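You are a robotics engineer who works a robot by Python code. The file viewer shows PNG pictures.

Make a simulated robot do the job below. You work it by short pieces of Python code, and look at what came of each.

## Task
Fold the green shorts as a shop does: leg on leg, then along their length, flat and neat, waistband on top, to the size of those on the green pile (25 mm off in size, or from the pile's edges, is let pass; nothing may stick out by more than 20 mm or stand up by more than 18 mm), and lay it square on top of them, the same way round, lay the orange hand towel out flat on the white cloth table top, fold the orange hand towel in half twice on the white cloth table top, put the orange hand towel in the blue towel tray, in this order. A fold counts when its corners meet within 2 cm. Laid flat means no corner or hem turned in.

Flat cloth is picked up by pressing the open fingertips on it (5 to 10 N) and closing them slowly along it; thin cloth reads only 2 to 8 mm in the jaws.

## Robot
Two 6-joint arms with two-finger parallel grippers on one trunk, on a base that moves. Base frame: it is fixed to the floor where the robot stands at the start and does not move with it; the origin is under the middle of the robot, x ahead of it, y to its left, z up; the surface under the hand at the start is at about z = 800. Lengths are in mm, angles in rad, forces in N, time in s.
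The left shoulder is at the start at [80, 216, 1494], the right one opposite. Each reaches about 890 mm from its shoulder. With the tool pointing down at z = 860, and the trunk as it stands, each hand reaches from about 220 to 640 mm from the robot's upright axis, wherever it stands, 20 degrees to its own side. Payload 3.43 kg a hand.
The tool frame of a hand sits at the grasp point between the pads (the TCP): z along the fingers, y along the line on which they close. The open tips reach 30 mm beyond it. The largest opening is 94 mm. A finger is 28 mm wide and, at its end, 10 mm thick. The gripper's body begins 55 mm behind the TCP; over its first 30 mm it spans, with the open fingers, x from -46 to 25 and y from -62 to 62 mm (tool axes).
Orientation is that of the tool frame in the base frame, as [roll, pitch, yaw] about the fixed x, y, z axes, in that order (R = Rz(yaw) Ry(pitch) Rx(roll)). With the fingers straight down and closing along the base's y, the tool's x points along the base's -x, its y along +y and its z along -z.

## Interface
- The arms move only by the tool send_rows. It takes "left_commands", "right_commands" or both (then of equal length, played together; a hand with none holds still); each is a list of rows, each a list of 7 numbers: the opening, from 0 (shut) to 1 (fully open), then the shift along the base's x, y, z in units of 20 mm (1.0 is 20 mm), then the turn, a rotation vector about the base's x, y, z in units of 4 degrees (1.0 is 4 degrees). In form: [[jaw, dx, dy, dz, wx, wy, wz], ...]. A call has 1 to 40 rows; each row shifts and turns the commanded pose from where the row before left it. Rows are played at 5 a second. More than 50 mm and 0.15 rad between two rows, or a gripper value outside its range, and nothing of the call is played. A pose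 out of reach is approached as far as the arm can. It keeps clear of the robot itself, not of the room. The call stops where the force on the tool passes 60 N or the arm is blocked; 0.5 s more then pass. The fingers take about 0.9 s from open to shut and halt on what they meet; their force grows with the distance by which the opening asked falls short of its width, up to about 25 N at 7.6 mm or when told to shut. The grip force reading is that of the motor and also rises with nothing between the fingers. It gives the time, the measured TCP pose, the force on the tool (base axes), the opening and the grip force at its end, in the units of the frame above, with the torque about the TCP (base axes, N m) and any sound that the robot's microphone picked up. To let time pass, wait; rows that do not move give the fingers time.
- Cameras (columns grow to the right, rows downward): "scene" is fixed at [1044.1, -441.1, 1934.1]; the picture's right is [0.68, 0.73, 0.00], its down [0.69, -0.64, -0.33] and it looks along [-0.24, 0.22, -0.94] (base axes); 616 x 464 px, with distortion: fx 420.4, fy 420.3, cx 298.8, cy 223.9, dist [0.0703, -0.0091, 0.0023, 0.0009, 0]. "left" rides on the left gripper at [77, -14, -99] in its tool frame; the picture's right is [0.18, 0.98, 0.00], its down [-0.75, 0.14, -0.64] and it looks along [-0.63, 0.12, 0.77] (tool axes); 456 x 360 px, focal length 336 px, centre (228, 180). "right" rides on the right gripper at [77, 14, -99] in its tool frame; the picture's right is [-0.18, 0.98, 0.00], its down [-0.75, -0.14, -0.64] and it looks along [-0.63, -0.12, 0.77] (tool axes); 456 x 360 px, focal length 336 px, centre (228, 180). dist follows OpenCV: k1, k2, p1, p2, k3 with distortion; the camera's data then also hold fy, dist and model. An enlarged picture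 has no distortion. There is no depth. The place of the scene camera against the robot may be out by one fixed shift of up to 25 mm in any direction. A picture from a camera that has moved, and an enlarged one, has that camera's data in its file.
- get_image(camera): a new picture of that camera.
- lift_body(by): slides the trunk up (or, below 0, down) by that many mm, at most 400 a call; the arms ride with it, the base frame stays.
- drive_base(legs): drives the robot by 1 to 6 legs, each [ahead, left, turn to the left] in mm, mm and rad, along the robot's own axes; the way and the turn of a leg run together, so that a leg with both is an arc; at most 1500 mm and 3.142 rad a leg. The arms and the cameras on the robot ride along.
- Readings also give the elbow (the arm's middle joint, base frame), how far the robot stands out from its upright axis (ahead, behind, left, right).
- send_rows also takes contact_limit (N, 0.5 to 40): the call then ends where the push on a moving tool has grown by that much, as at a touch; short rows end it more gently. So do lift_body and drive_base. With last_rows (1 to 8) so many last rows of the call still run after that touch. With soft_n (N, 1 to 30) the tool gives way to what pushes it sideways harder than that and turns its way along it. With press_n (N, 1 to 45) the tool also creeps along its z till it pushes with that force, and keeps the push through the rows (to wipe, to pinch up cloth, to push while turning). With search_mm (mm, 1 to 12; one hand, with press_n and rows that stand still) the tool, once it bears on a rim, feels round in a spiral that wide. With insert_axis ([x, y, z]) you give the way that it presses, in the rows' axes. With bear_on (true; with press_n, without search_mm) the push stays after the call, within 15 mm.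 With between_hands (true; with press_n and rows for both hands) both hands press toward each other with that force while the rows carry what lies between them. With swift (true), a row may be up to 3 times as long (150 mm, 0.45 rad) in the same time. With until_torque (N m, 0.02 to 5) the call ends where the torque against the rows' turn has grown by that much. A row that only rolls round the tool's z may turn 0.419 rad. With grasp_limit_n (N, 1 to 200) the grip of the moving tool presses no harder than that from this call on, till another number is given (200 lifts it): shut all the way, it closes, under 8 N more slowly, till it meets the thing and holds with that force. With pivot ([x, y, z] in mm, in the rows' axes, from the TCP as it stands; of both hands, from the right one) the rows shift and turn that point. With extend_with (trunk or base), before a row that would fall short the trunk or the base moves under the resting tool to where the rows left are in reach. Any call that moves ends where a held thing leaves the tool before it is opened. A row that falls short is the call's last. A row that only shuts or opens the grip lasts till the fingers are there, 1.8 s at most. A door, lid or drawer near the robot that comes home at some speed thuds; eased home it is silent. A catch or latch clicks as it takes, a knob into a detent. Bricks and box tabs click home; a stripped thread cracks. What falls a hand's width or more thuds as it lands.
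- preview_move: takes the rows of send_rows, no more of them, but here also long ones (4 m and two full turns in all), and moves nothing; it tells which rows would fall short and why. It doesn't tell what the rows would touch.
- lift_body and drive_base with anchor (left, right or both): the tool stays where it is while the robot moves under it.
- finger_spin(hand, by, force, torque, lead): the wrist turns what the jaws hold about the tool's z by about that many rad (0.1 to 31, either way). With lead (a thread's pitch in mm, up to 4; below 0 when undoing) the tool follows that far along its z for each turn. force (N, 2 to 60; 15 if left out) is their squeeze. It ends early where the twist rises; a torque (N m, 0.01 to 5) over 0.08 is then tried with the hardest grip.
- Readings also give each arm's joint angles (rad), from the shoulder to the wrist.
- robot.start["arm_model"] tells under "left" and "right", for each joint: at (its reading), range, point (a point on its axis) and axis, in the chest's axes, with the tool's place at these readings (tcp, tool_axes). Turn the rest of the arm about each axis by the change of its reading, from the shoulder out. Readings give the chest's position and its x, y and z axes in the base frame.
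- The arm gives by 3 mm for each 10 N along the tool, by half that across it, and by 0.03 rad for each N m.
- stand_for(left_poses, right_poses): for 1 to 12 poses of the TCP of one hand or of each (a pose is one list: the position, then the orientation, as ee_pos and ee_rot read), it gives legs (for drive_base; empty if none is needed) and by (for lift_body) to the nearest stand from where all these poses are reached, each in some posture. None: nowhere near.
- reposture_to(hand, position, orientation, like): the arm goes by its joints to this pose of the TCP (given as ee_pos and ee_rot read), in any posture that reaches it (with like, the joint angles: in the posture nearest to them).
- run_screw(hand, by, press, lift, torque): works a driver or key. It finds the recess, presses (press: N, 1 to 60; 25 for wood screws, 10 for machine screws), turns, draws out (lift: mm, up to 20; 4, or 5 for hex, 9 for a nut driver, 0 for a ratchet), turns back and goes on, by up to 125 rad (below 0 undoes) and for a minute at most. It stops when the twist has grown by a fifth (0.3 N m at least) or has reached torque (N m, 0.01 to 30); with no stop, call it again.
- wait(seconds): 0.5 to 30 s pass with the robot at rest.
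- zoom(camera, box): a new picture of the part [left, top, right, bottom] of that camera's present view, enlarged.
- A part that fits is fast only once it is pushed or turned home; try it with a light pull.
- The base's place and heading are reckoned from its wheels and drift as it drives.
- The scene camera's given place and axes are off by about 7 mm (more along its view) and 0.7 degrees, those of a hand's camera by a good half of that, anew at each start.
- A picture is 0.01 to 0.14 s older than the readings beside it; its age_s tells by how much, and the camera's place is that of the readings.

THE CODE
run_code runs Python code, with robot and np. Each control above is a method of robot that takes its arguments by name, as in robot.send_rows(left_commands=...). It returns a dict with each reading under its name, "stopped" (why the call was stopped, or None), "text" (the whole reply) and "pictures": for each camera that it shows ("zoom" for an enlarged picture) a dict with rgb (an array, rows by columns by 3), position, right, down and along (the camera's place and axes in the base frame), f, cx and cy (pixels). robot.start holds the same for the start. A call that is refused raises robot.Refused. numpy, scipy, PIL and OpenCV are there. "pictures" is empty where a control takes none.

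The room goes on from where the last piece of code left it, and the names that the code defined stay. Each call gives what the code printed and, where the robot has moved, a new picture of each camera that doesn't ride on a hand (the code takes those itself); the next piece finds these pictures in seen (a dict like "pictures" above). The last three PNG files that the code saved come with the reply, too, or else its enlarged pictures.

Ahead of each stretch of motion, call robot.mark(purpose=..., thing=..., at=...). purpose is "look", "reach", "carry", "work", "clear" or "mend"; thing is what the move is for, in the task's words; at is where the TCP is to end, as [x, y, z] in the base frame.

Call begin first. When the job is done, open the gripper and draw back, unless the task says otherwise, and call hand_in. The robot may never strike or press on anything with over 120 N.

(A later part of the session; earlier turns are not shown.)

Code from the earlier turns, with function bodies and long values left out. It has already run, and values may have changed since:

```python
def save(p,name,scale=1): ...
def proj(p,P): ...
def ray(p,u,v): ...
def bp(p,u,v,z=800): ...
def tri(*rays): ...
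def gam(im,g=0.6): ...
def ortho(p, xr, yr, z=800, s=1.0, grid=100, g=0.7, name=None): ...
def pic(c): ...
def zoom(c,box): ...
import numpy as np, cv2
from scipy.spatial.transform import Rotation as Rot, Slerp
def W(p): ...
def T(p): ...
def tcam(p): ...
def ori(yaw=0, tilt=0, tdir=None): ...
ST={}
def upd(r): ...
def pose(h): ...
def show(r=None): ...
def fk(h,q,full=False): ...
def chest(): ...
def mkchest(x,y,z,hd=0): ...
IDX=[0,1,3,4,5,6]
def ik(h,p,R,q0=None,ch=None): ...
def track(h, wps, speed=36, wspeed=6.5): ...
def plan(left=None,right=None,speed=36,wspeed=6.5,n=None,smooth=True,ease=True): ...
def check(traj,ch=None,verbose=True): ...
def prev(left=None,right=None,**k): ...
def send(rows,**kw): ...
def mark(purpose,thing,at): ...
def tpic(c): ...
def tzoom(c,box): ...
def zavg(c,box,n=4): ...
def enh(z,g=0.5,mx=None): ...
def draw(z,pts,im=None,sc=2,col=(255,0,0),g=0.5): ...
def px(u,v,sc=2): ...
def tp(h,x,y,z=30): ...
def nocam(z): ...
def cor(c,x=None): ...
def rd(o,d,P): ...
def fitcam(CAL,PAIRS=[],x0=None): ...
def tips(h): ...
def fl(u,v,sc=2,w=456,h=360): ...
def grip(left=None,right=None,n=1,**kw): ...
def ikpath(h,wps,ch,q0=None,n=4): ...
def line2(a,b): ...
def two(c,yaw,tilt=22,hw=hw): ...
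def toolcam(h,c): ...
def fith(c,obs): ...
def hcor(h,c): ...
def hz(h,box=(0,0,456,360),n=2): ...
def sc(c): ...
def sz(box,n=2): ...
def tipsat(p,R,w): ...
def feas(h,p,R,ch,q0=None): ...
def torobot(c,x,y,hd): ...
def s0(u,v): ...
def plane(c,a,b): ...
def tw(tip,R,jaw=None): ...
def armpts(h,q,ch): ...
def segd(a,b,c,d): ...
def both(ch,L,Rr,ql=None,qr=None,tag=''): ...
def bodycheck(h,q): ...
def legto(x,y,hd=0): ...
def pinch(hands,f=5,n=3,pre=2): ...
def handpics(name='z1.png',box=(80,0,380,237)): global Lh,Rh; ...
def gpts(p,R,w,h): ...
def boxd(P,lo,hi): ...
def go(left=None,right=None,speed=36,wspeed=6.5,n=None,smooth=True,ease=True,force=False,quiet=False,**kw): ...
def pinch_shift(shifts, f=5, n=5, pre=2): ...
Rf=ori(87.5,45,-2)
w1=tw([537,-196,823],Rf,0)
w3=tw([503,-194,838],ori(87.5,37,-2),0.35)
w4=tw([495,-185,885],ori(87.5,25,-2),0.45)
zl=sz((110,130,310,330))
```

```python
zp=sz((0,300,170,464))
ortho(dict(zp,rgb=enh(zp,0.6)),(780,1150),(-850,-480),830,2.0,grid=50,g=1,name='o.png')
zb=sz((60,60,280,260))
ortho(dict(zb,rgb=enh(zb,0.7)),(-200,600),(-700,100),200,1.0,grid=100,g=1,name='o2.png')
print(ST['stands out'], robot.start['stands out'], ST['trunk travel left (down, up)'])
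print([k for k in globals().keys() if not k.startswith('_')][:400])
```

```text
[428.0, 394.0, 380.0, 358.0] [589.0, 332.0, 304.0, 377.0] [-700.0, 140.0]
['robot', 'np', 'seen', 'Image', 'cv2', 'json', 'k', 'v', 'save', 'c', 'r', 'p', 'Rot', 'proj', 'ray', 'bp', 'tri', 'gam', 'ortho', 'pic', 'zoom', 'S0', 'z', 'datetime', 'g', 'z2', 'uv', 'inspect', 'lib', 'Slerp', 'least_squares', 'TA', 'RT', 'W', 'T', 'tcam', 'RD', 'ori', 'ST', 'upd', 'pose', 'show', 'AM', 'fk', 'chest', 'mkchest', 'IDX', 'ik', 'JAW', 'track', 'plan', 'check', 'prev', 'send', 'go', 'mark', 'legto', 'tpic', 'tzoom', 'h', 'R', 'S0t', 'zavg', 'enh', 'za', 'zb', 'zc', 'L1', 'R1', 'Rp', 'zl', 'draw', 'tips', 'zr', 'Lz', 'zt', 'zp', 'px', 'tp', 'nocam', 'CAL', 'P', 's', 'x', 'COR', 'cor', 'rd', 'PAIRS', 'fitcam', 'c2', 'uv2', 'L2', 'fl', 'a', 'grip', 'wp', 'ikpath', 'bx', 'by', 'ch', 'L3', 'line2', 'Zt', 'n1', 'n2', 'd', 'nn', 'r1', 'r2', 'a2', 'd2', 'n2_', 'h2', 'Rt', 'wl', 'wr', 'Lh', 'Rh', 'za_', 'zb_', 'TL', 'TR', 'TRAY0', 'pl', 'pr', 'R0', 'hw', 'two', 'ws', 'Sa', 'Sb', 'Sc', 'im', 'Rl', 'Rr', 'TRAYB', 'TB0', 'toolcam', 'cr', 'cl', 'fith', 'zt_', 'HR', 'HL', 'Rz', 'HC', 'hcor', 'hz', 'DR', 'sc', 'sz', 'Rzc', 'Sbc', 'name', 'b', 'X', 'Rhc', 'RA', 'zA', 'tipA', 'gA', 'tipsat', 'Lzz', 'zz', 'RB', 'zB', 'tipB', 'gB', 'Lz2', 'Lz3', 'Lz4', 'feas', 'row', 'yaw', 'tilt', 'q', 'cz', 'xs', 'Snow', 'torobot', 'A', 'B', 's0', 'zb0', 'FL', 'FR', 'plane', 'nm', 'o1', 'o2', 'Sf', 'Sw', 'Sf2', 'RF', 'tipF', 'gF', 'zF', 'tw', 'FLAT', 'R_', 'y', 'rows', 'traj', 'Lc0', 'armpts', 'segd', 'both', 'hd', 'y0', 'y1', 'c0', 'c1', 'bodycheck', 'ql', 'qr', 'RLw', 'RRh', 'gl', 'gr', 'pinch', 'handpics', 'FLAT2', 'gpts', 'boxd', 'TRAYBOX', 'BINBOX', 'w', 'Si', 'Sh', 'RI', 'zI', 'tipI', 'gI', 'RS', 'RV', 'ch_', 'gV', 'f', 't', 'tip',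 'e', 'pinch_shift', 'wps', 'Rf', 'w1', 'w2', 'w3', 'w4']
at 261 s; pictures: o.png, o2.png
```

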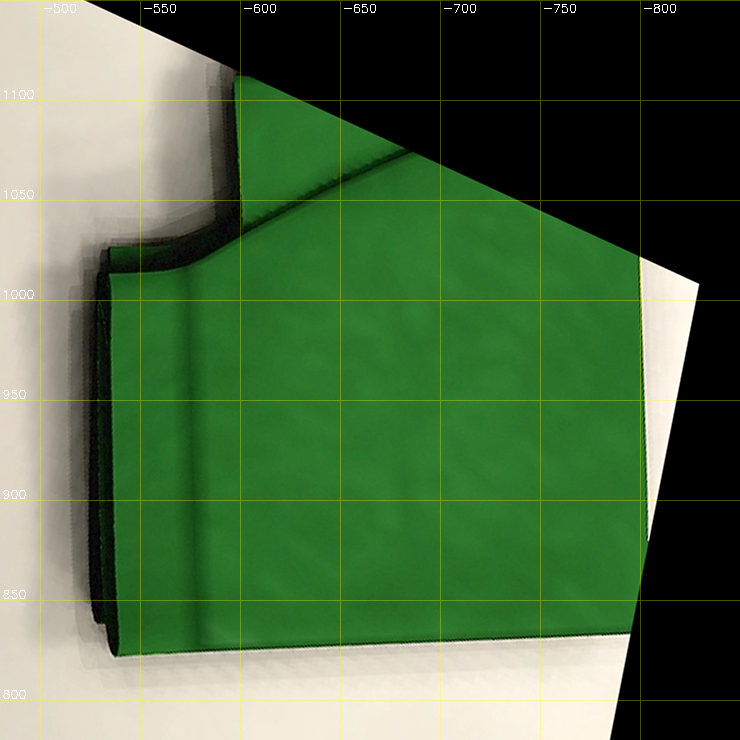

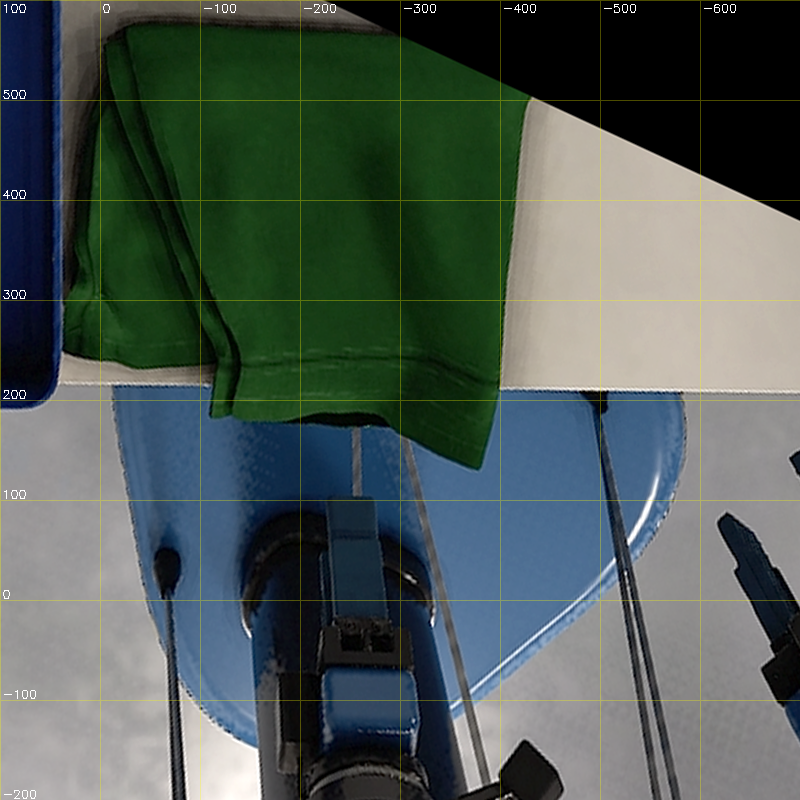

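```python
def ax(psi): 
    a=np.radians(psi); return np.array([np.cos(a),np.sin(a),0]),np.array([-np.sin(a),np.cos(a),0])
def pkg(corner,psi,u,v,z):
    U,V=ax(psi); return np.array([corner[0],corner[1],z])+U*u+V*v
def hori(psi,back,fw=0):
    # fingers leaning toward the cloth body by 'back', toward the left end of the fold by 'fw'
    U,V=ax(psi); d=-U*np.tan(np.radians(back))+V*np.tan(np.radians(fw))
    t=np.degrees(np.arctan(np.linalg.norm(d))); td=np.degrees(np.arctan2(d[1],d[0])) if t>0.01 else 0
    return ori(psi+90,t,td)
C0=(759,-306); C1=(833,-801)
vL,vR=213,42
def hands(corner,psi,u,z,back,fw=0,fwR=None):
    L=tw(pkg(corner,psi,u,vL,z),hori(psi,back,fw))[:2]; Rr=tw(pkg(corner,psi,u,vR,z),hori(psi,back,fw if fwR is None else fwR))[:2]
    return L,Rr
for cz in (1330,1280,1230):
    for b in ((270,-330,-20),(285,-330,-28)):
        L,Rr=hands(C0,-4.7,-18,807,15)
        ql,qr=both(mkchest(b[0],b[1],cz,b[2]),L,Rr,tag=f'pick {cz} {b}')
    for b in ((300,-600,-35),(300,-600,-42),(305,-630,-35)):
        for fw in (0,12):
            L,Rr=hands(C1,-88,-35,848,20,fw)
            ql,qr=both(mkchest(b[0],b[1],cz,b[2]),L,Rr,tag=f'  place {cz} {b} fw{fw}')
```

```text
pick 1330 (270, -330, -20) L 24 [ 0.49  0.1   1.74 -0.07 -2.01  1.32] R 0 [-0.85  0.88  0.5   0.14 -1.61 -1.  ] gap 166 elbow z 973 1129
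pick 1330 (285, -330, -28) L 25 [ 0.71  0.    1.86 -0.09 -2.01  1.24] R 4 [-0.97  1.02  0.22  0.14 -1.45 -1.03] gap 163 elbow z 968 1173
  place 1330 (300, -600, -35) fw0 L 25 [ 0.03  1.09  0.22 -0.28 -1.43  0.66] R 2 [-0.58  1.08  0.22  0.36 -1.33 -0.16] gap 113 elbow z 1196 1191
  place 1330 (300, -600, -35) fw12 L 1 [-0.01  1.07  0.22 -0.4  -1.36  0.76] R 0 [-0.57  0.73  0.88  0.36 -1.44 -0.09] gap 117 elbow z 1189 1086
  place 1330 (300, -600, -42) fw0 L 8 [ 0.17  1.08  0.22 -0.29 -1.48  0.65] R 20 [-0.69  1.09  0.22  0.35 -1.28 -0.17] gap 123 elbow z 1193 1194
  place 1330 (300, -600, -42) fw12 L 0 [ 0.13  0.82  0.73 -0.4  -1.59  0.64] R 0 [-0.68  0.88  0.61  0.37 -1.32 -0.15] gap 103 elbow z 1109 1128
  place 1330 (305, -630, -35) fw0 L 11 [ 0.06  1.08  0.22 -0.29 -1.46  0.63] R 0 [-0.62  1.01  0.37  0.35 -1.39 -0.09] gap 108 elbow z 1193 1168
  place 1330 (305, -630, -35) fw12 L 0 [ 0.02  0.84  0.68 -0.4  -1.56  0.64] R 0 [-0.62  0.71  0.93  0.35 -1.45 -0.03] gap 102 elbow z 1117 1080
pick 1280 (270, -330, -20) L 53 [ 0.49  0.06  1.91 -0.07 -2.01  1.31] R 0 [-0.85  0.82  0.79  0.15 -1.82 -0.97] gap 165 elbow z 921 1060
pick 1280 (285, -330, -28) L 54 [ 0.71 -0.04  2.02 -0.1  -2.01  1.22] R 0 [-0.97  0.9   0.63  0.14 -1.75 -0.99] gap 161 elbow z 917 1084
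  place 1280 (300, -600, -35) fw0 L 13 [ 0.03  1.16  0.22 -0.28 -1.54  0.64] R 0 [-0.58  0.96  0.63  0.35 -1.61 -0.06] gap 108 elbow z 1170 1101
  place 1280 (300, -600, -35) fw12 L 0 [-0.01  0.94  0.65 -0.4  -1.64  0.64] R 0 [-0.57  0.74  1.04  0.36 -1.59 -0.03] gap 103 elbow z 1095 1037
  place 1280 (300, -600, -42) fw0 L 0 [ 0.17  1.03  0.47 -0.29 -1.7   0.59] R 8 [-0.69  1.16  0.22  0.35 -1.39 -0.14] gap 105 elbow z 1126 1169
  place 1280 (300, -600, -42) fw12 L 0 [ 0.13  0.8   0.91 -0.4  -1.75  0.58] R 0 [-0.68  0.85  0.82  0.36 -1.5  -0.08] gap 93 elbow z 1055 1069
  place 1280 (305, -630, -35) fw0 L 0 [ 0.06  1.11  0.32 -0.29 -1.62  0.6 ] R 0 [-0.62  0.92  0.7   0.35 -1.62 -0.01] gap 102 elbow z 1151 1091
  place 1280 (305, -630, -35) fw12 L 0 [ 0.02  0.82  0.87 -0.4  -1.72  0.57] R 0 [-0.62  0.72  1.07  0.35 -1.59  0.02] gap 92 elbow z 1061 1031
pick 1230 (270, -330, -20) L 81 [ 0.49  0.03  2.06 -0.08 -2.01  1.3 ] R 0 [-0.85  0.82  0.94  0.16 -1.98 -0.94] gap 164 elbow z 869 1010
pick 1230 (285, -330, -28) L 82 [ 0.7  -0.07  2.18 -0.11 -2.01  1.21] R 0 [-0.97  0.88  0.82  0.15 -1.92 -0.97] gap 160 elbow z 866 1028
  place 1230 (300, -600, -35) fw0 L 4 [ 0.03  1.23  0.22 -0.28 -1.64  0.63] R 0 [-0.58  0.95  0.8   0.35 -1.76 -0.01] gap 106 elbow z 1145 1050
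  place 1230 (300, -600, -35) fw12 L 0 [-0.01  0.93  0.82 -0.41 -1.79  0.58] R 0 [-0.57  0.76  1.14  0.36 -1.72  0.01] gap 94 elbow z 1044 994
  place 1230 (300, -600, -42) fw0 L 0 [ 0.17  1.    0.7  -0.3  -1.89  0.53] R 0 [-0.69  1.15  0.38  0.35 -1.56 -0.09] gap 93 elbow z 1065 1118
  place 1230 (300, -600, -42) fw12 L 0 [ 0.13  0.82  1.03 -0.42 -1.88  0.52] R 0 [-0.68  0.86  0.95  0.36 -1.63 -0.03] gap 85 elbow z 1011 1023
  place 1230 (305, -630, -35) fw0 L 0 [ 0.06  1.03  0.63 -0.3  -1.85  0.53] R 0 [-0.62  0.92  0.85  0.36 -1.77  0.05] gap 92 elbow z 1076 1041
  place 1230 (305, -630, -35) fw12 L 0 [ 0.02  0.84  1.   -0.41 -1.85  0.51] R 0 [-0.62  0.75  1.18  0.35 -1.71  0.07] gap 84 elbow z 1016 989
at 261 s; pictures: none, as the robot has not moved
```

```python
def ok2(ch,L,Rr):
    el,ql=feas('left',*L,ch,[0.3,0.4,0,1.3,-0.1,-1.7,1.2]); er,qr=feas('right',*Rr,ch,[-0.7,0.7,0,0.8,0.1,-1.6,-0.8])
    return el,er,ql,qr
for cz in (1369,1330,1300):
  for hd in (-8,-14,-20):
    out=[]
    for bx,by in ((171,-274),(200,-290),(200,-330),(230,-330),(230,-380),(260,-400)):
        L,Rr=hands(C0,-4.7,-18,807,13)
        el,er,ql,qr=ok2(mkchest(bx,by,cz,hd),L,Rr)
        out.append(f'{bx},{by}: {el:.0f}/{er:.0f} w{ql[5]:.2f} e{qr[3]:.2f}')
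    print(cz,hd,' | '.join(out))
```

```text
1369 -8 171,-274: 0/16 w-1.79 e0.22 | 200,-290: 0/3 w-1.86 e0.22 | 200,-330: 0/14 w-1.85 e0.22 | 230,-330: 0/0 w-1.90 e0.43 | 230,-380: 0/13 w-1.89 e0.22 | 260,-400: 0/5 w-1.92 e0.22
1369 -14 171,-274: 0/31 w-1.84 e0.22 | 200,-290: 0/17 w-1.89 e0.22 | 200,-330: 0/28 w-1.89 e0.22 | 230,-330: 0/11 w-1.93 e0.22 | 230,-380: 0/28 w-1.91 e0.22 | 260,-400: 0/19 w-1.94 e0.22
1369 -20 171,-274: 0/45 w-1.88 e0.22 | 200,-290: 0/32 w-1.92 e0.22 | 200,-330: 0/43 w-1.91 e0.22 | 230,-330: 0/25 w-1.95 e0.22 | 230,-380: 0/41 w-1.93 e0.22 | 260,-400: 0/32 w-1.95 e0.22
1330 -8 171,-274: 0/3 w-1.92 e0.22 | 200,-290: 0/0 w-1.98 e0.63 | 200,-330: 0/1 w-1.97 e0.22 | 230,-330: 3/0 w-2.01 e0.73 | 230,-380: 0/1 w-2.01 e0.22 | 260,-400: 7/0 w-2.01 e0.58
1330 -14 171,-274: 0/18 w-1.96 e0.22 | 200,-290: 1/5 w-2.01 e0.22 | 200,-330: 0/16 w-2.01 e0.22 | 230,-330: 9/0 w-2.01 e0.36 | 230,-380: 5/15 w-2.01 e0.22 | 260,-400: 10/6 w-2.01 e0.22
1330 -20 171,-274: 0/33 w-2.00 e0.22 | 200,-290: 7/19 w-2.01 e0.22 | 200,-330: 5/30 w-2.01 e0.22 | 230,-330: 12/13 w-2.01 e0.22 | 230,-380: 9/29 w-2.01 e0.22 | 260,-400: 12/19 w-2.01 e0.22
1300 -8 171,-274: 1/0 w-2.01 e0.53 | 200,-290: 14/0 w-2.01 e0.78 | 200,-330: 13/0 w-2.01 e0.57 | 230,-330: 23/0 w-2.01 e0.86 | 230,-380: 20/0 w-2.01 e0.58 | 260,-400: 26/0 w-2.01 e0.74
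1300 -14 171,-274: 10/10 w-2.01 e0.22 | 200,-290: 21/0 w-2.01 e0.47 | 200,-330: 20/7 w-2.01 e0.22 | 230,-330: 28/0 w-2.01 e0.63 | 230,-380: 25/6 w-2.01 e0.22 | 260,-400: 29/0 w-2.01 e0.43
1300 -20 171,-274: 18/25 w-2.01 e0.22 | 200,-290: 26/11 w-2.01 e0.22 | 200,-330: 24/22 w-2.01 e0.22 | 230,-330: 31/4 w-2.01 e0.22 | 230,-380: 28/20 w-2.01 e0.22 | 260,-400: 31/11 w-2.01 e0.22
at 261 s; pictures: none, as the robot has not moved
```

```python
def corner_from_mid(M,psi,u=-35):
    U,V=ax(psi); c=np.array([M[0],M[1],0])-U*u-V*(vL+vR)/2; return c[:2]
def xf(b0,b1,p):
    d=Rot.from_euler('z',b1[2]-b0[2],degrees=True).as_matrix()@(np.array([p[0]-b0[0],p[1]-b0[1],0])); return np.array([b1[0]+d[0],b1[1]+d[1]])
Mf=pkg(C1,-88,-35,(vL+vR)/2,0); print('final mid',Mf)
for cz in (1330,1310):
  for B0,B1 in (((245,-470,6),(305,-640,-30)),((225,-450,7),(305,-630,-32))):
    print('---',cz,B0,B1)
    ch0=mkchest(B0[0],B0[1],cz,B0[2]); ch1=mkchest(B1[0],B1[1],cz,B1[2])
    ql,qr=both(ch0,*hands(C0,-4.7,-18,807,13),[0.3,0.4,0,1.3,-0.1,-1.7,1.2],[-0.7,0.7,0,0.8,0.1,-1.6,-0.8],tag='pick')
    ql,qr=both(ch0,*hands(C0,-4.7,-18,835,8),ql,qr,tag='hover')
    Ms=np.array([Mf[0]-3,-665]); M0=xf(B1,B0,Ms); psi0=-88+B0[2]-B1[2]; print('M after rows',M0.round(),psi0)
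    Mm=(M0+np.array([738,-176]))/2
    ql,qr=both(ch0,*hands(corner_from_mid(Mm,(psi0-4.7)/2),(psi0-4.7)/2,-35,900,-6,4),ql,qr,tag='mid')
    ql,qr=both(ch0,*hands(corner_from_mid(M0,psi0),psi0,-35,955,-6,8),ql,qr,tag='lifted')
    print(bodycheck('right',qr))
    ql,qr=both(ch1,*hands(C1,-88,-35,848,20,10),ql,qr,tag='place')
    ql,qr=both(ch1,*hands(C1,-88,-5,848,25,10),ql,qr,tag='out')
```

```text
final mid [ 959.20084806 -761.57163522    0.        ]
--- 1330 (245, -470, 6) (305, -640, -30)
pick L 0 [ 0.18  0.52  1.18 -0.09 -1.91  1.18] R 0 [-0.63  0.87  0.53  0.17 -1.56 -0.77] gap 159 elbow z 1034 1126
hover L 0 [ 0.2   0.47  1.36 -0.06 -1.96  1.17] R 0 [-0.66  0.76  0.85  0.11 -1.7  -0.72] gap 158 elbow z 1023 1093
M after rows [ 787. -107.] -52
mid L 0 [ 0.26  0.49  1.54  0.04 -1.9   0.73] R 0 [-0.82  0.69  1.19 -0.09 -1.79 -0.18] gap 114 elbow z 1027 1073
lifted L 0 [ 0.25  0.66  1.42  0.06 -1.91  0.33] R 0 [-0.89  0.86  1.02 -0.15 -1.79  0.3 ] gap 56 elbow z 1066 1123
every row is in reach
place L 0 [-0.06  1.05  0.26 -0.39 -1.39  0.7 ] R 0 [-0.56  0.66  1.02  0.34 -1.51  0.01] gap 112 elbow z 1183 1068
out L 22 [-0.11  1.07  0.22 -0.44 -1.38  0.76] R 0 [-0.48  0.68  0.97  0.44 -1.52 -0.08] gap 119 elbow z 1190 1071
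--- 1330 (225, -450, 7) (305, -630, -32)
pick L 0 [ 0.12  0.58  1.07 -0.07 -1.87  1.24] R 0 [-0.57  0.86  0.56  0.16 -1.58 -0.81] gap 162 elbow z 1047 1122
hover L 0 [ 0.13  0.52  1.27 -0.05 -1.92  1.22] R 0 [-0.59  0.75  0.87  0.1  -1.72 -0.76] gap 161 elbow z 1034 1090
M after rows [753. -67.] -49
mid L 0 [ 0.23  0.5   1.51  0.03 -1.89  0.76] R 0 [-0.79  0.68  1.2  -0.09 -1.79 -0.21] gap 118 elbow z 1030 1072
lifted L 0 [ 0.28  0.65  1.44  0.06 -1.92  0.34] R 0 [-0.91  0.88  1.   -0.14 -1.77  0.28] gap 58 elbow z 1063 1127
every row is in reach
place L 0 [-0.03  1.    0.38 -0.38 -1.45  0.69] R 0 [-0.58  0.69  0.96  0.35 -1.49 -0.02] gap 110 elbow z 1165 1075
out L 21 [-0.09  1.07  0.22 -0.44 -1.39  0.77] R 0 [-0.49  0.71  0.9   0.45 -1.5  -0.11] gap 120 elbow z 1190 1081
--- 1310 (245, -470, 6) (305, -640, -30)
pick L 0 [ 0.18  0.52  1.23 -0.09 -1.97  1.18] R 0 [-0.63  0.84  0.66  0.17 -1.65 -0.75] gap 159 elbow z 1014 1096
hover L 1 [ 0.2   0.47  1.41 -0.06 -2.01  1.17] R 0 [-0.66  0.75  0.92  0.11 -1.77 -0.71] gap 158 elbow z 1005 1072
M after rows [ 787. -107.] -52
mid L 0 [ 0.26  0.51  1.57  0.04 -1.96  0.73] R 0 [-0.82  0.7   1.23 -0.1  -1.84 -0.18] gap 115 elbow z 1012 1057
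lifted L 0 [ 0.25  0.68  1.44  0.06 -1.96  0.33] R 0 [-0.89  0.88  1.06 -0.15 -1.83  0.29] gap 56 elbow z 1051 1108
every row is in reach
place L 0 [-0.06  0.96  0.52 -0.38 -1.55  0.64] R 0 [-0.56  0.67  1.08  0.34 -1.57  0.03] gap 103 elbow z 1132 1048
out L 17 [-0.11  1.1   0.22 -0.44 -1.42  0.75] R 0 [-0.48  0.68  1.03  0.44 -1.57 -0.05] gap 118 elbow z 1179 1051
--- 1310 (225, -450, 7) (305, -630, -32)
pick L 0 [ 0.12  0.58  1.14 -0.08 -1.93  1.23] R 0 [-0.57  0.83  0.68  0.16 -1.67 -0.79] gap 162 elbow z 1027 1092
hover L 0 [ 0.13  0.53  1.32 -0.05 -1.98  1.22] R 0 [-0.59  0.74  0.94  0.1  -1.78 -0.76] gap 161 elbow z 1016 1069
M after rows [753. -67.] -49
mid L 0 [ 0.23  0.52  1.55  0.03 -1.95  0.76] R 0 [-0.79  0.7   1.24 -0.09 -1.84 -0.21] gap 118 elbow z 1014 1056
lifted L 0 [ 0.28  0.67  1.46  0.06 -1.97  0.34] R 0 [-0.91  0.89  1.03 -0.15 -1.82  0.27] gap 57 elbow z 1049 1112
every row is in reach
place L 0 [-0.03  0.94  0.55 -0.38 -1.57  0.64] R 0 [-0.58  0.69  1.02  0.35 -1.55  0.01] gap 104 elbow z 1127 1055
out L 15 [-0.09  1.1   0.22 -0.44 -1.43  0.76] R 0 [-0.49  0.71  0.97  0.45 -1.56 -0.08] gap 119 elbow z 1179 1060
at 261 s; pictures: scene
```

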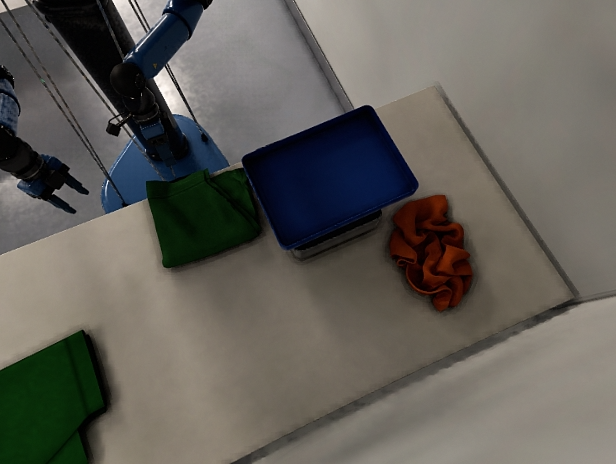

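```python
for cz in (1325,1310):
  for B0,B1 in (((262,-475,0),(305,-635,-31)),((255,-465,1),(305,-635,-31))):
    print('---',cz,B0,B1)
    ch0=mkchest(B0[0],B0[1],cz,B0[2]); ch1=mkchest(B1[0],B1[1],cz,B1[2])
    ql,qr=both(ch0,*hands(C0,-4.7,-18,807,12),[0.3,0.4,0,1.3,-0.1,-1.7,1.2],[-0.7,0.7,0,0.8,0.1,-1.6,-0.8],tag='pick')
    ql,qr=both(ch0,*hands(C0,-4.7,-18,835,6),ql,qr,tag='hover')
    Ms=np.array([Mf[0]-3,-675]); M0=xf(B1,B0,Ms); psi0=-88+B0[2]-B1[2]; print('M after rows',M0.round(),psi0)
    Mm=(M0+np.array([738,-176]))/2
    ql,qr=both(ch0,*hands(corner_from_mid(Mm,(psi0-4.7)/2),(psi0-4.7)/2,-35,900,-6,4),ql,qr,tag='mid')
    ql,qr=both(ch0,*hands(corner_from_mid(M0,psi0),psi0,-35,950,-5,8),ql,qr,tag='lifted')
    ql,qr=both(ch1,*hands(C1,-88,-35,848,20,10),ql,qr,tag='place')
    ql,qr=both(ch1,*hands(C1,-88,-8,850,18,14),ql,qr,tag='out')
```

```text
--- 1325 (262, -475, 0) (305, -635, -31)
pick L 0 [ 0.34  0.4   1.38 -0.09 -1.97  1.12] R 0 [-0.75  0.99  0.31  0.16 -1.44 -0.77] gap 156 elbow z 1006 1157
hover L 0 [ 0.36  0.35  1.56 -0.05 -2.01  1.11] R 0 [-0.78  0.8   0.8   0.08 -1.66 -0.7 ] gap 154 elbow z 998 1098
M after rows [ 841. -174.] -57
mid L 0 [ 0.33  0.45  1.62  0.04 -1.94  0.72] R 0 [-0.87  0.71  1.16 -0.09 -1.78 -0.19] gap 114 elbow z 1015 1074
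lifted L 0 [ 0.24  0.66  1.41  0.04 -1.91  0.35] R 0 [-0.88  0.85  1.05 -0.13 -1.79  0.27] gap 60 elbow z 1062 1115
place L 0 [-0.04  0.99  0.41 -0.38 -1.47  0.67] R 0 [-0.57  0.68  1.01  0.35 -1.52  0.  ] gap 108 elbow z 1157 1066
out L 0 [-0.08  0.96  0.47 -0.39 -1.44  0.71] R 0 [-0.54  0.62  1.11  0.32 -1.51 -0.02] gap 111 elbow z 1149 1052
--- 1325 (255, -465, 1) (305, -635, -31)
pick L 0 [ 0.29  0.42  1.35 -0.09 -1.97  1.15] R 0 [-0.72  0.91  0.47  0.15 -1.53 -0.77] gap 158 elbow z 1009 1132
hover L 0 [ 0.31  0.37  1.53 -0.05 -2.    1.14] R 0 [-0.75  0.77  0.85  0.08 -1.69 -0.72] gap 157 elbow z 1000 1091
M after rows [ 828. -154.] -56
mid L 0 [ 0.3   0.46  1.6   0.03 -1.94  0.73] R 0 [-0.85  0.7   1.18 -0.09 -1.79 -0.2 ] gap 115 elbow z 1017 1072
lifted L 0 [ 0.24  0.66  1.41  0.04 -1.91  0.35] R 0 [-0.88  0.85  1.05 -0.13 -1.79  0.27] gap 60 elbow z 1062 1115
place L 0 [-0.04  0.99  0.41 -0.38 -1.47  0.67] R 0 [-0.57  0.68  1.01  0.35 -1.52  0.  ] gap 108 elbow z 1157 1066
out L 0 [-0.08  0.96  0.47 -0.39 -1.44  0.71] R 0 [-0.54  0.62  1.11  0.32 -1.51 -0.02] gap 111 elbow z 1149 1052
--- 1310 (262, -475, 0) (305, -635, -31)
pick L 3 [ 0.34  0.4   1.42 -0.09 -2.01  1.12] R 0 [-0.75  0.92  0.5   0.15 -1.56 -0.75] gap 155 elbow z 991 1120
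hover L 9 [ 0.36  0.35  1.6  -0.05 -2.01  1.11] R 0 [-0.78  0.79  0.85  0.08 -1.71 -0.7 ] gap 154 elbow z 982 1082
M after rows [ 841. -174.] -57
mid L 0 [ 0.33  0.47  1.64  0.04 -1.98  0.72] R 0 [-0.87  0.72  1.19 -0.09 -1.82 -0.19] gap 113 elbow z 1003 1062
lifted L 0 [ 0.24  0.68  1.43  0.04 -1.95  0.35] R 0 [-0.88  0.86  1.07 -0.13 -1.83  0.26] gap 60 elbow z 1052 1103
place L 0 [-0.04  0.95  0.54 -0.38 -1.56  0.64] R 0 [-0.57  0.68  1.05  0.35 -1.56  0.02] gap 104 elbow z 1129 1052
out L 0 [-0.08  0.93  0.57 -0.39 -1.51  0.68] R 0 [-0.54  0.63  1.15  0.32 -1.55 -0.01] gap 107 elbow z 1124 1038
--- 1310 (255, -465, 1) (305, -635, -31)
pick L 1 [ 0.29  0.42  1.39 -0.09 -2.01  1.15] R 0 [-0.72  0.88  0.59  0.15 -1.61 -0.76] gap 157 elbow z 995 1107
hover L 7 [ 0.31  0.37  1.57 -0.05 -2.01  1.14] R 0 [-0.75  0.77  0.9   0.08 -1.74 -0.71] gap 156 elbow z 985 1075
M after rows [ 828. -154.] -56
mid L 0 [ 0.3   0.47  1.63  0.04 -1.98  0.74] R 0 [-0.85  0.71  1.21 -0.09 -1.83 -0.2 ] gap 115 elbow z 1005 1060
lifted L 0 [ 0.24  0.68  1.43  0.04 -1.95  0.35] R 0 [-0.88  0.86  1.07 -0.13 -1.83  0.26] gap 60 elbow z 1052 1103
place L 0 [-0.04  0.95  0.54 -0.38 -1.56  0.64] R 0 [-0.57  0.68  1.05  0.35 -1.56  0.02] gap 104 elbow z 1129 1052
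out L 0 [-0.08  0.93  0.57 -0.39 -1.51  0.68] R 0 [-0.54  0.63  1.15  0.32 -1.55 -0.01] gap 107 elbow z 1124 1038
at 261 s; pictures: none, as the robot has not moved
```

```python
B0=(258,-470,0.5); B1=(305,-635,-31)
Lp,Rp_=hands(C0,-4.7,-18,836,6)
mark('reach','green shorts (cross fold)',Lp[0])
r=upd(robot.drive_base(legs=[legto(B0[0]-3,B0[1]+6,B0[2])])); show(r)
up=np.array([0,0,44.])
r=go(left=[(Lp[0]+up,Lp[1],0.62)],right=[(Rp_[0]+up,Rp_[1],0.62)],speed=36)
r=upd(robot.lift_body(by=-44)); show(r)
Lh=hz('left'); Rh=hz('right')
Lg,Rg=hands(C0,-4.7,-18,807,12)
save(np.hstack([enh(Lh,0.5),enh(Rh,0.5)]),'z1.png',1.5)
zl=sz((110,130,310,330)); save(enh(zl,0.6),'z2.png',1.5)
```

```text
left [ 515.5 -277.   915. ] z [ 0.4   0.13 -0.91] yaw 107.9 w 42.0 gf 0.0 F [-0.5  1.1 -0.1] q [-0.452, -0.714, 0.0, 2.494, -0.298, -1.459, 2.321]
right [ 639.9 -499.1  944.7] z [ 0.22  0.26 -0.94] yaw 64.1 w 46.5 gf 0.1 F [ 0.4 -0.5 -0.1] q [-0.475, -0.096, 0.0, 2.215, 0.138, -1.791, -0.611]
base [ 255. -468.] 0.2 chest z 1367.9 t 263.1
left [761.7 -90.  910.3] z [-0.1   0.01 -0.99] yaw 85.4 w 58.1 gf 0.2 F [ 0.3  0.2 -0.2] q [0.346, 0.368, 0.0, 1.539, -0.045, -2.004, 1.131]
right [ 747.5 -263.6  909.1] z [-0.11  0.   -0.99] yaw 85.5 w 57.5 gf 0.1 F [-1.   0.2  0.1] q [-0.768, 0.805, 0.0, 0.785, 0.077, -1.662, -0.721]
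base [ 254. -468.] 0.2 chest z 1369.0 t 266.3
left [760.5 -91.8 866.5] z [-0.1   0.01 -0.99] yaw 85.4 w 58.1 gf 0.0 F [-0.   0.4  0.4] q [0.344, 0.368, 0.0, 1.543, -0.045, -2.005, 1.131]
right [ 747.3 -263.1  867. ] z [-0.11  0.01 -0.99] yaw 85.5 w 57.5 gf 0.1 F [-0.3 -1.2 -0.3] q [-0.77, 0.805, 0.0, 0.785, 0.077, -1.663, -0.721]
base [ 254. -468.] 0.2 chest z 1325.1 t 267.4
at 267 s; pictures: scene, z1.png, z2.png
```

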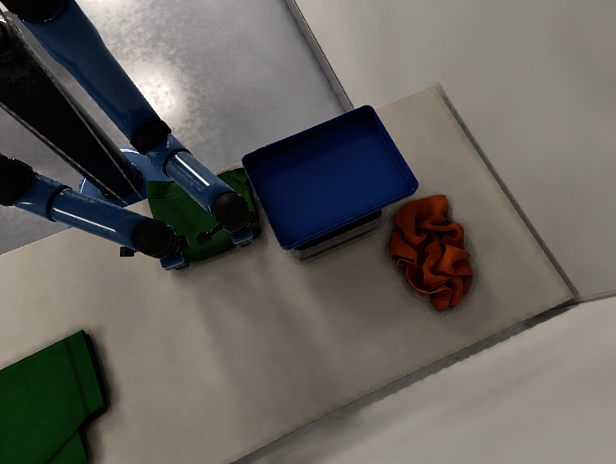

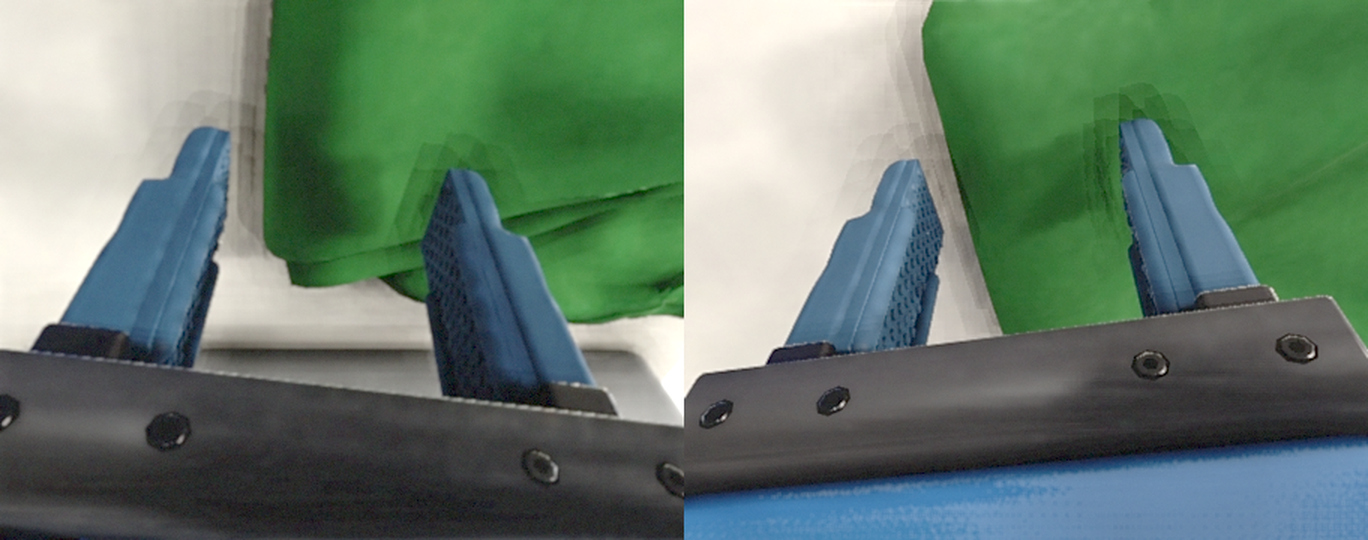

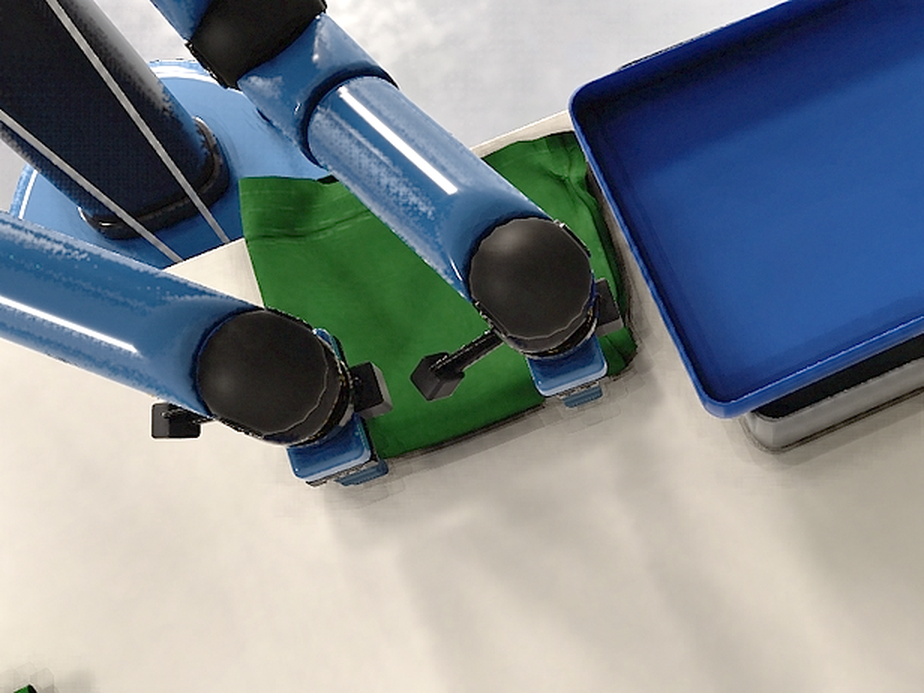

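```python
a=draw(dict(Lh,rgb=enh(Lh,0.5)),tipsat(*Lg,58)); b=draw(dict(Rh,rgb=enh(Rh,0.5)),tipsat(*Rg,58))
save(np.hstack([np.array(a),np.array(b)]),'z1.png',0.8)
print(np.round(tipsat(*Lg,58)),np.round(tipsat(*Rg,58)))
print(Lh['rgb'].shape)
for zc_ in (808,815):
    print([bp(Lh,u/1.5,v/1.5,zc_).round() for u,v in ((271,5),(264,130),(266,240))],[bp(Rh,(u-684)/1.5,v/1.5,zc_).round() for u,v in ((922,40),(955,175),(1000,330))])
```

```text
[[ 788.  -81.  801.]
 [ 800.  -82.  798.]
 [ 786. -109.  801.]
 [ 797. -109.  798.]
 [ 731.  -76.  813.]
 [ 720.  -75.  816.]
 [ 729. -104.  813.]
 [ 717. -103.  816.]] [[ 774. -251.  801.]
 [ 786. -252.  798.]
 [ 772. -279.  801.]
 [ 783. -280.  798.]
 [ 717. -246.  813.]
 [ 706. -245.  816.]
 [ 715. -274.  813.]
 [ 703. -273.  816.]]
(360, 456, 3)
[array([ 771., -132.,  808.]), array([773., -97., 808.]), array([772., -54., 808.])] [array([ 763., -301.,  808.]), array([ 769., -256.,  808.]), array([ 777., -176.,  808.])]
[array([ 771., -134.,  815.]), array([ 773., -100.,  815.]), array([772., -59., 815.])] [array([ 762., -302.,  815.]), array([ 768., -259.,  815.]), array([ 775., -183.,  815.])]
at 267 s; pictures: z1.png
```

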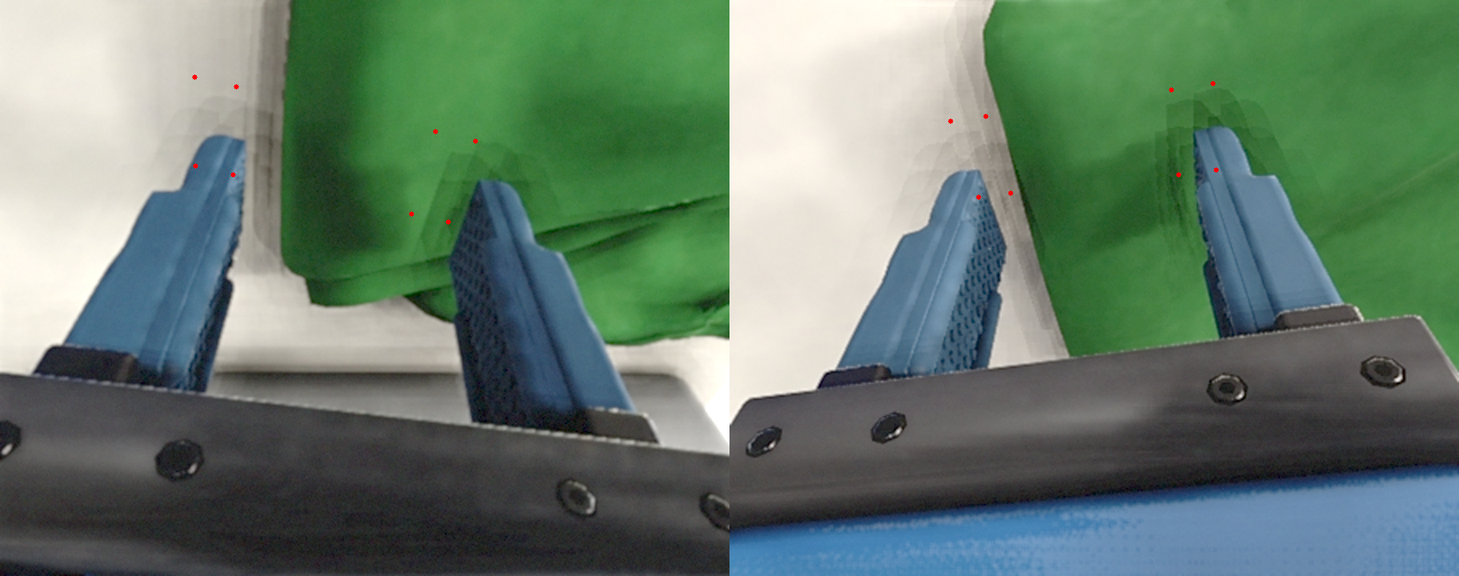

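```python
Lg=(Lg[0]+np.array([-5,0,3.]),Lg[1]); Rg=(Rg[0]+np.array([3,0,3.]),Rg[1])
mark('reach','green shorts (cross fold)',Lg[0])
r=go(left=[(*Lg,0.62)],right=[(*Rg,0.62)],speed=12)
Lh=hz('left'); Rh=hz('right')
save(np.hstack([enh(Lh,0.5),enh(Rh,0.5)]),'z1.png',1.5)
```

```text
left [759.9 -92.6 839.9] z [-0.2   0.02 -0.98] yaw 85.2 w 58.0 gf 0.5 F [0.8 0.3 0.7] q [0.325, 0.403, 0.0, 1.388, -0.089, -1.976, 1.134]
right [ 751.4 -262.   839.3] z [-0.2   0.02 -0.98] yaw 85.3 w 57.5 gf 0.1 F [-0.2 -0.8  0.3] q [-0.74, 1.009, 0.0, 0.281, 0.147, -1.426, -0.78]
base [ 254. -468.] 0.2 chest z 1326.3 t 269.3
at 269 s; pictures: scene, z1.png
```

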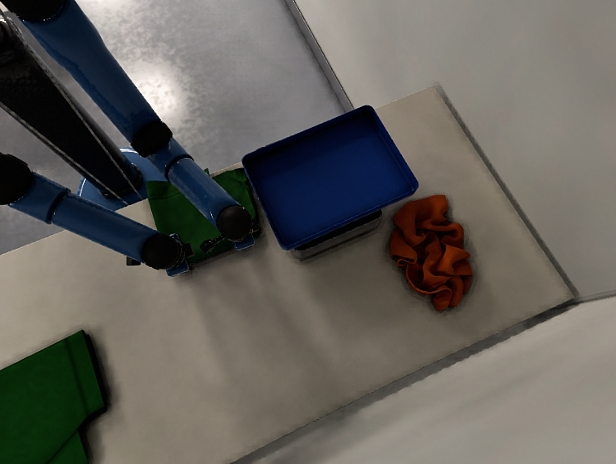

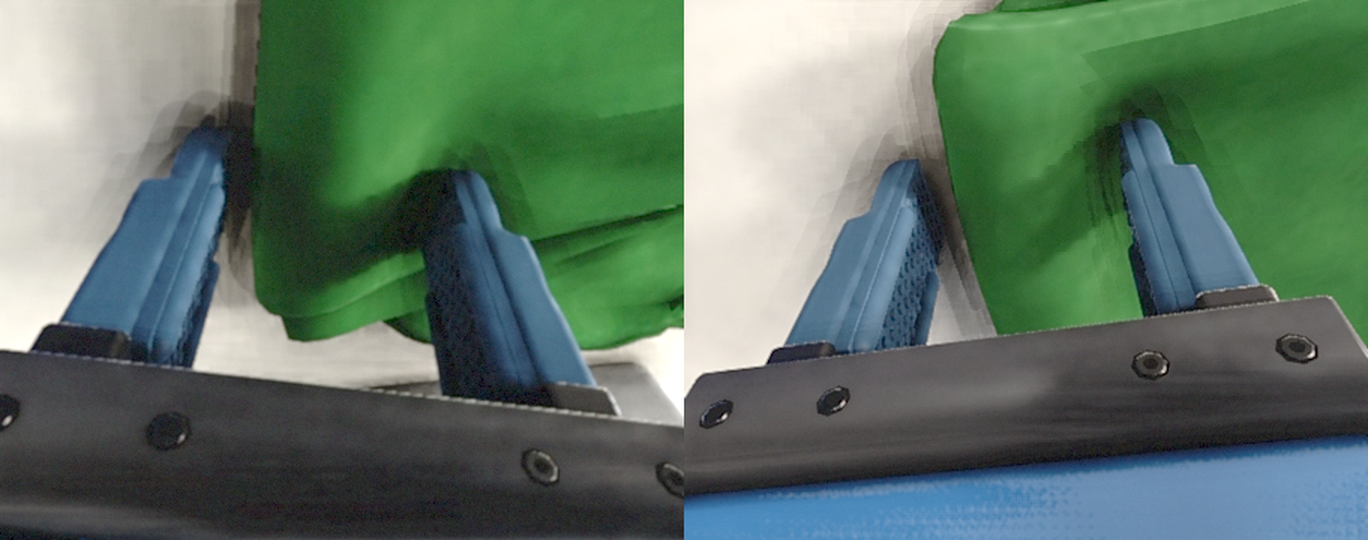

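```python
mark('work','green shorts (cross fold)',[744,-91,837])
r=pinch_shift({'left':[-16,1.3,0],'right':[-16,1.3,0]},f=5,n=5,pre=3)
Lh=hz('left'); Rh=hz('right')
save(np.hstack([enh(Lh,0.5),enh(Rh,0.5)]),'z1.png',1.5)
zl=sz((110,130,310,330)); save(enh(zl,0.6),'z2.png',1.5)
```

```text
left [744.4 -92.2 836.6] z [-0.2   0.02 -0.98] yaw 85.3 w 14.5 gf 21.7 F [ 2.3 -1.1  6.8] q [0.337, 0.36, 0.0, 1.443, -0.094, -1.99, 1.122]
right [ 737.  -261.5  839. ] z [-0.2   0.02 -0.98] yaw 85.3 w 13.1 gf 24.9 F [ 2.4 -0.3  7.2] q [-0.757, 0.881, 0.0, 0.538, 0.15, -1.55, -0.742]
base [ 254. -468.] 0.2 chest z 1325.7 t 272.6
at 273 s; pictures: scene, z1.png, z2.png
```

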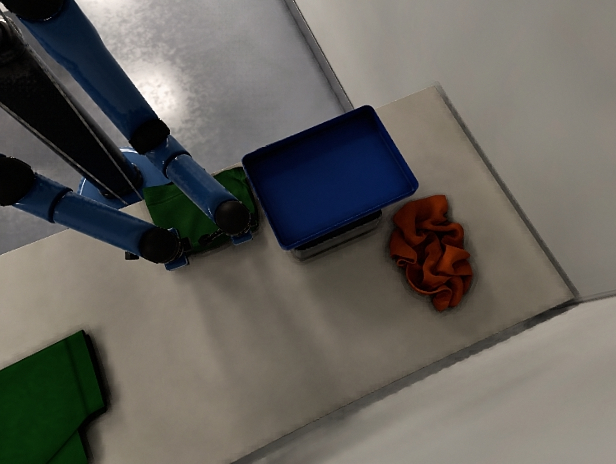

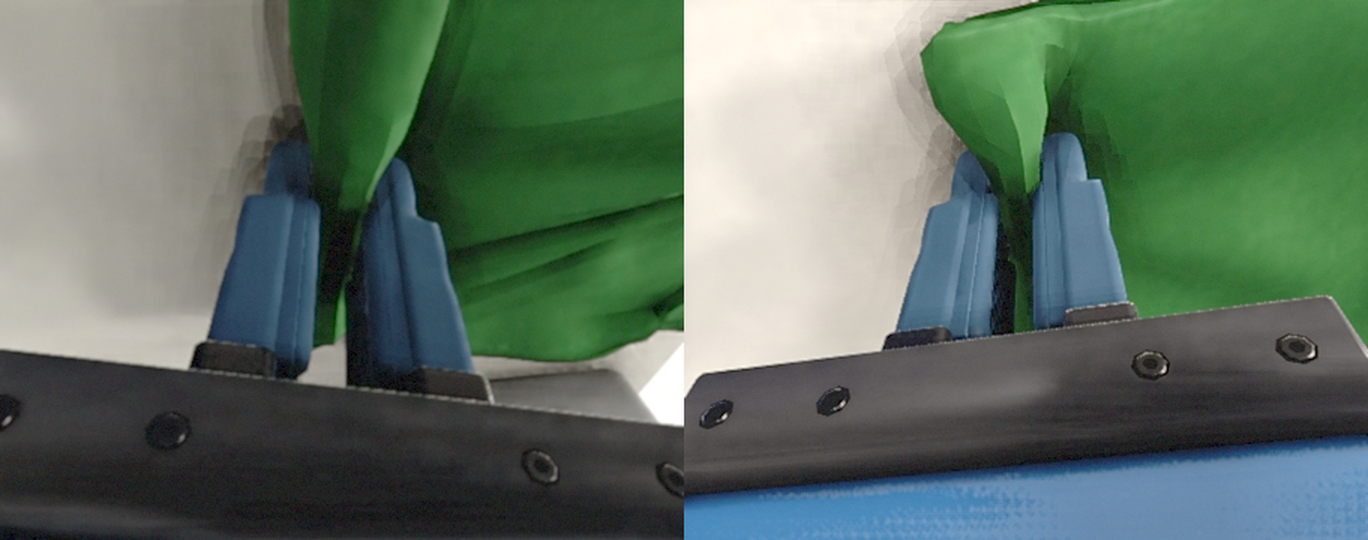

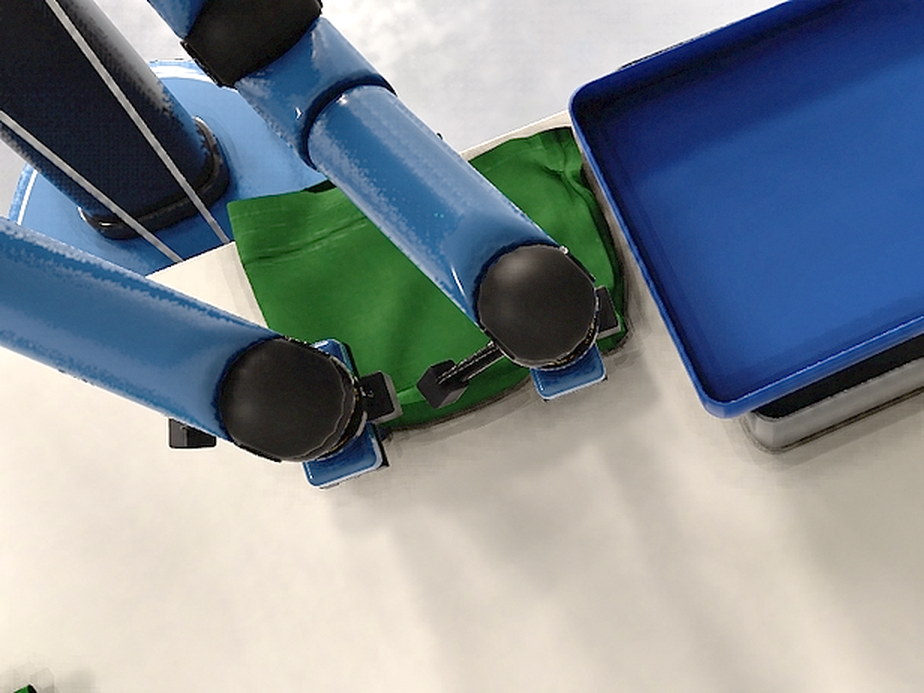

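```python
uL,uR,vL,vR=-38,-32,212,42.5
def hands2(M,psi,z,back,fw=0,jaw=0):
    U,V=ax(psi); c=np.array([M[0],M[1],z]); R=hori(psi,back,fw)
    return tw(c+U*(uL-uR)/2+V*(vL-vR)/2,R,jaw), tw(c-U*(uL-uR)/2-V*(vL-vR)/2,R,jaw)
def midnow():
    ps=[pose(h)[0]+30*pose(h)[1][:,2] for h in ('left','right')]
    d=ps[0]-ps[1]; psi=np.degrees(np.arctan2(-d[0],d[1]))-np.degrees(np.arctan2(-(uL-uR),vL-vR))
    return ((ps[0]+ps[1])/2).round(1),round(psi,1),round(np.linalg.norm(d),1)
print(midnow())
seq=[((752,-178),-7,860,2,0),((790,-182),-25,945,-9,5),((836,-178),-56,985,-8,11)]
WL=[hands2(*s)[0] for s in seq]; WR=[hands2(*s)[1] for s in seq]
prev(left=WL,right=WR,speed=24,wspeed=5)
```

```text
(array([ 734.7, -176.2,  808.4]), np.float64(-4.4), np.float64(169.5))
left n 15 maxerr 5.2 at 6 qend [ 0.24  0.66  0.    1.52  0.07 -1.95  0.38] maxdq 0.08
right n 15 maxerr 0.0 at 4 qend [-0.88  0.84  0.    1.18 -0.19 -1.86  0.21] maxdq 0.15
15 rows; left hand would fall short: row 3, 12, 13 (row 3: joint 5 at its end (1 is at the shoulder); short by 12.0 mm and 0.035 rad; another posture of the arm reaches the last pose; with extend_with the robot looks for a place from which the rows are in reach)
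right hand would fall short: row 12, 13 (row 12: the arm would meet the other arm; short by 4.0 mm and 0.035 rad; another posture of the arm reaches the last pose; with extend_with the robot looks for a place from which the rows are in reach)
at 273 s; pictures: scene
```

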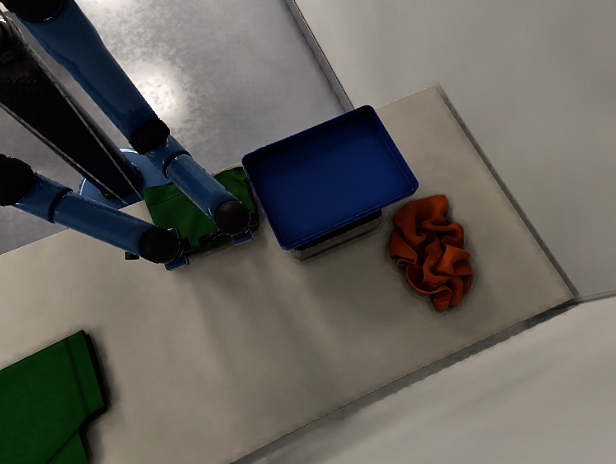

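```python
def hands3(M,psi,z,tl,tr,jaw=0):
    U,V=ax(psi); c=np.array([M[0],M[1],z])
    return tw(c+U*(uL-uR)/2+V*(vL-vR)/2,hori(psi,*tl),jaw), tw(c-U*(uL-uR)/2-V*(vL-vR)/2,hori(psi,*tr),jaw)
seq=[((754,-178),-7,858,(-4,0),(4,0)),((792,-182),-25,942,(-13,5),(0,8)),((836,-178),-54,985,(-11,11),(5,13))]
WL=[hands3(*s)[0] for s in seq]; WR=[hands3(*s)[1] for s in seq]
prev(left=WL,right=WR,speed=24,wspeed=5)
both(chest(),WL[-1][:2],WR[-1][:2],ST['left_joint angles'],ST['right_joint angles'])
```

```text
left n 15 maxerr 0.0 at 3 qend [ 0.27  0.64  0.    1.54  0.12 -1.94  0.42] maxdq 0.08
right n 15 maxerr 0.0 at 15 qend [-0.79  0.77  0.    1.3   0.05 -1.84  0.18] maxdq 0.11
15 rows; every row is in reach
 L 0 [ 0.27  0.64  1.54  0.12 -1.94  0.42] R 0 [-0.79  0.77  1.3   0.05 -1.84  0.18] gap 116 elbow z 1058 1093
at 273 s; pictures: scene
```

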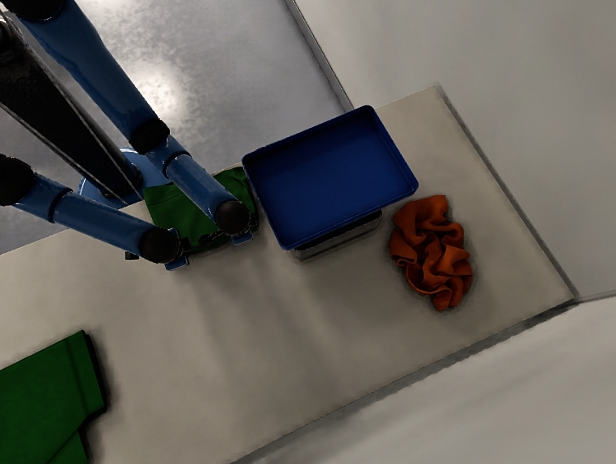

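```python
mark('carry','green shorts',WL[-1][0])
r=go(left=WL,right=WR,speed=24,wspeed=5)
print(midnow())
Lh=hz('left'); Rh=hz('right')
save(np.hstack([enh(Lh,0.5),enh(Rh,0.5)]),'z1.png',1.5)
zl=sz((110,150,330,370)); save(enh(zl,0.6),'z2.png',1.5)
```

```text
left [ 894.  -122.9 1011.3] z [ 0.26 -0.04 -0.96] yaw 34.7 w 12.7 gf 19.5 F [-0.2  0.2 -0.6] q [0.267, 0.639, 0.0, 1.548, 0.119, -1.941, 0.414]
right [ 764.2 -237.5 1012.4] z [ 0.12  0.2  -0.97] yaw 36.6 w 11.8 gf 22.8 F [ 0.8  1.2 -1.2] q [-0.787, 0.766, 0.0, 1.307, 0.058, -1.841, 0.176]
base [ 254. -468.] 0.2 chest z 1325.6 t 276.7
(array([ 834.8, -177.8,  982.8]), np.float64(-53.3), np.float64(171.6))
at 277 s; pictures: scene, z1.png, z2.png
```

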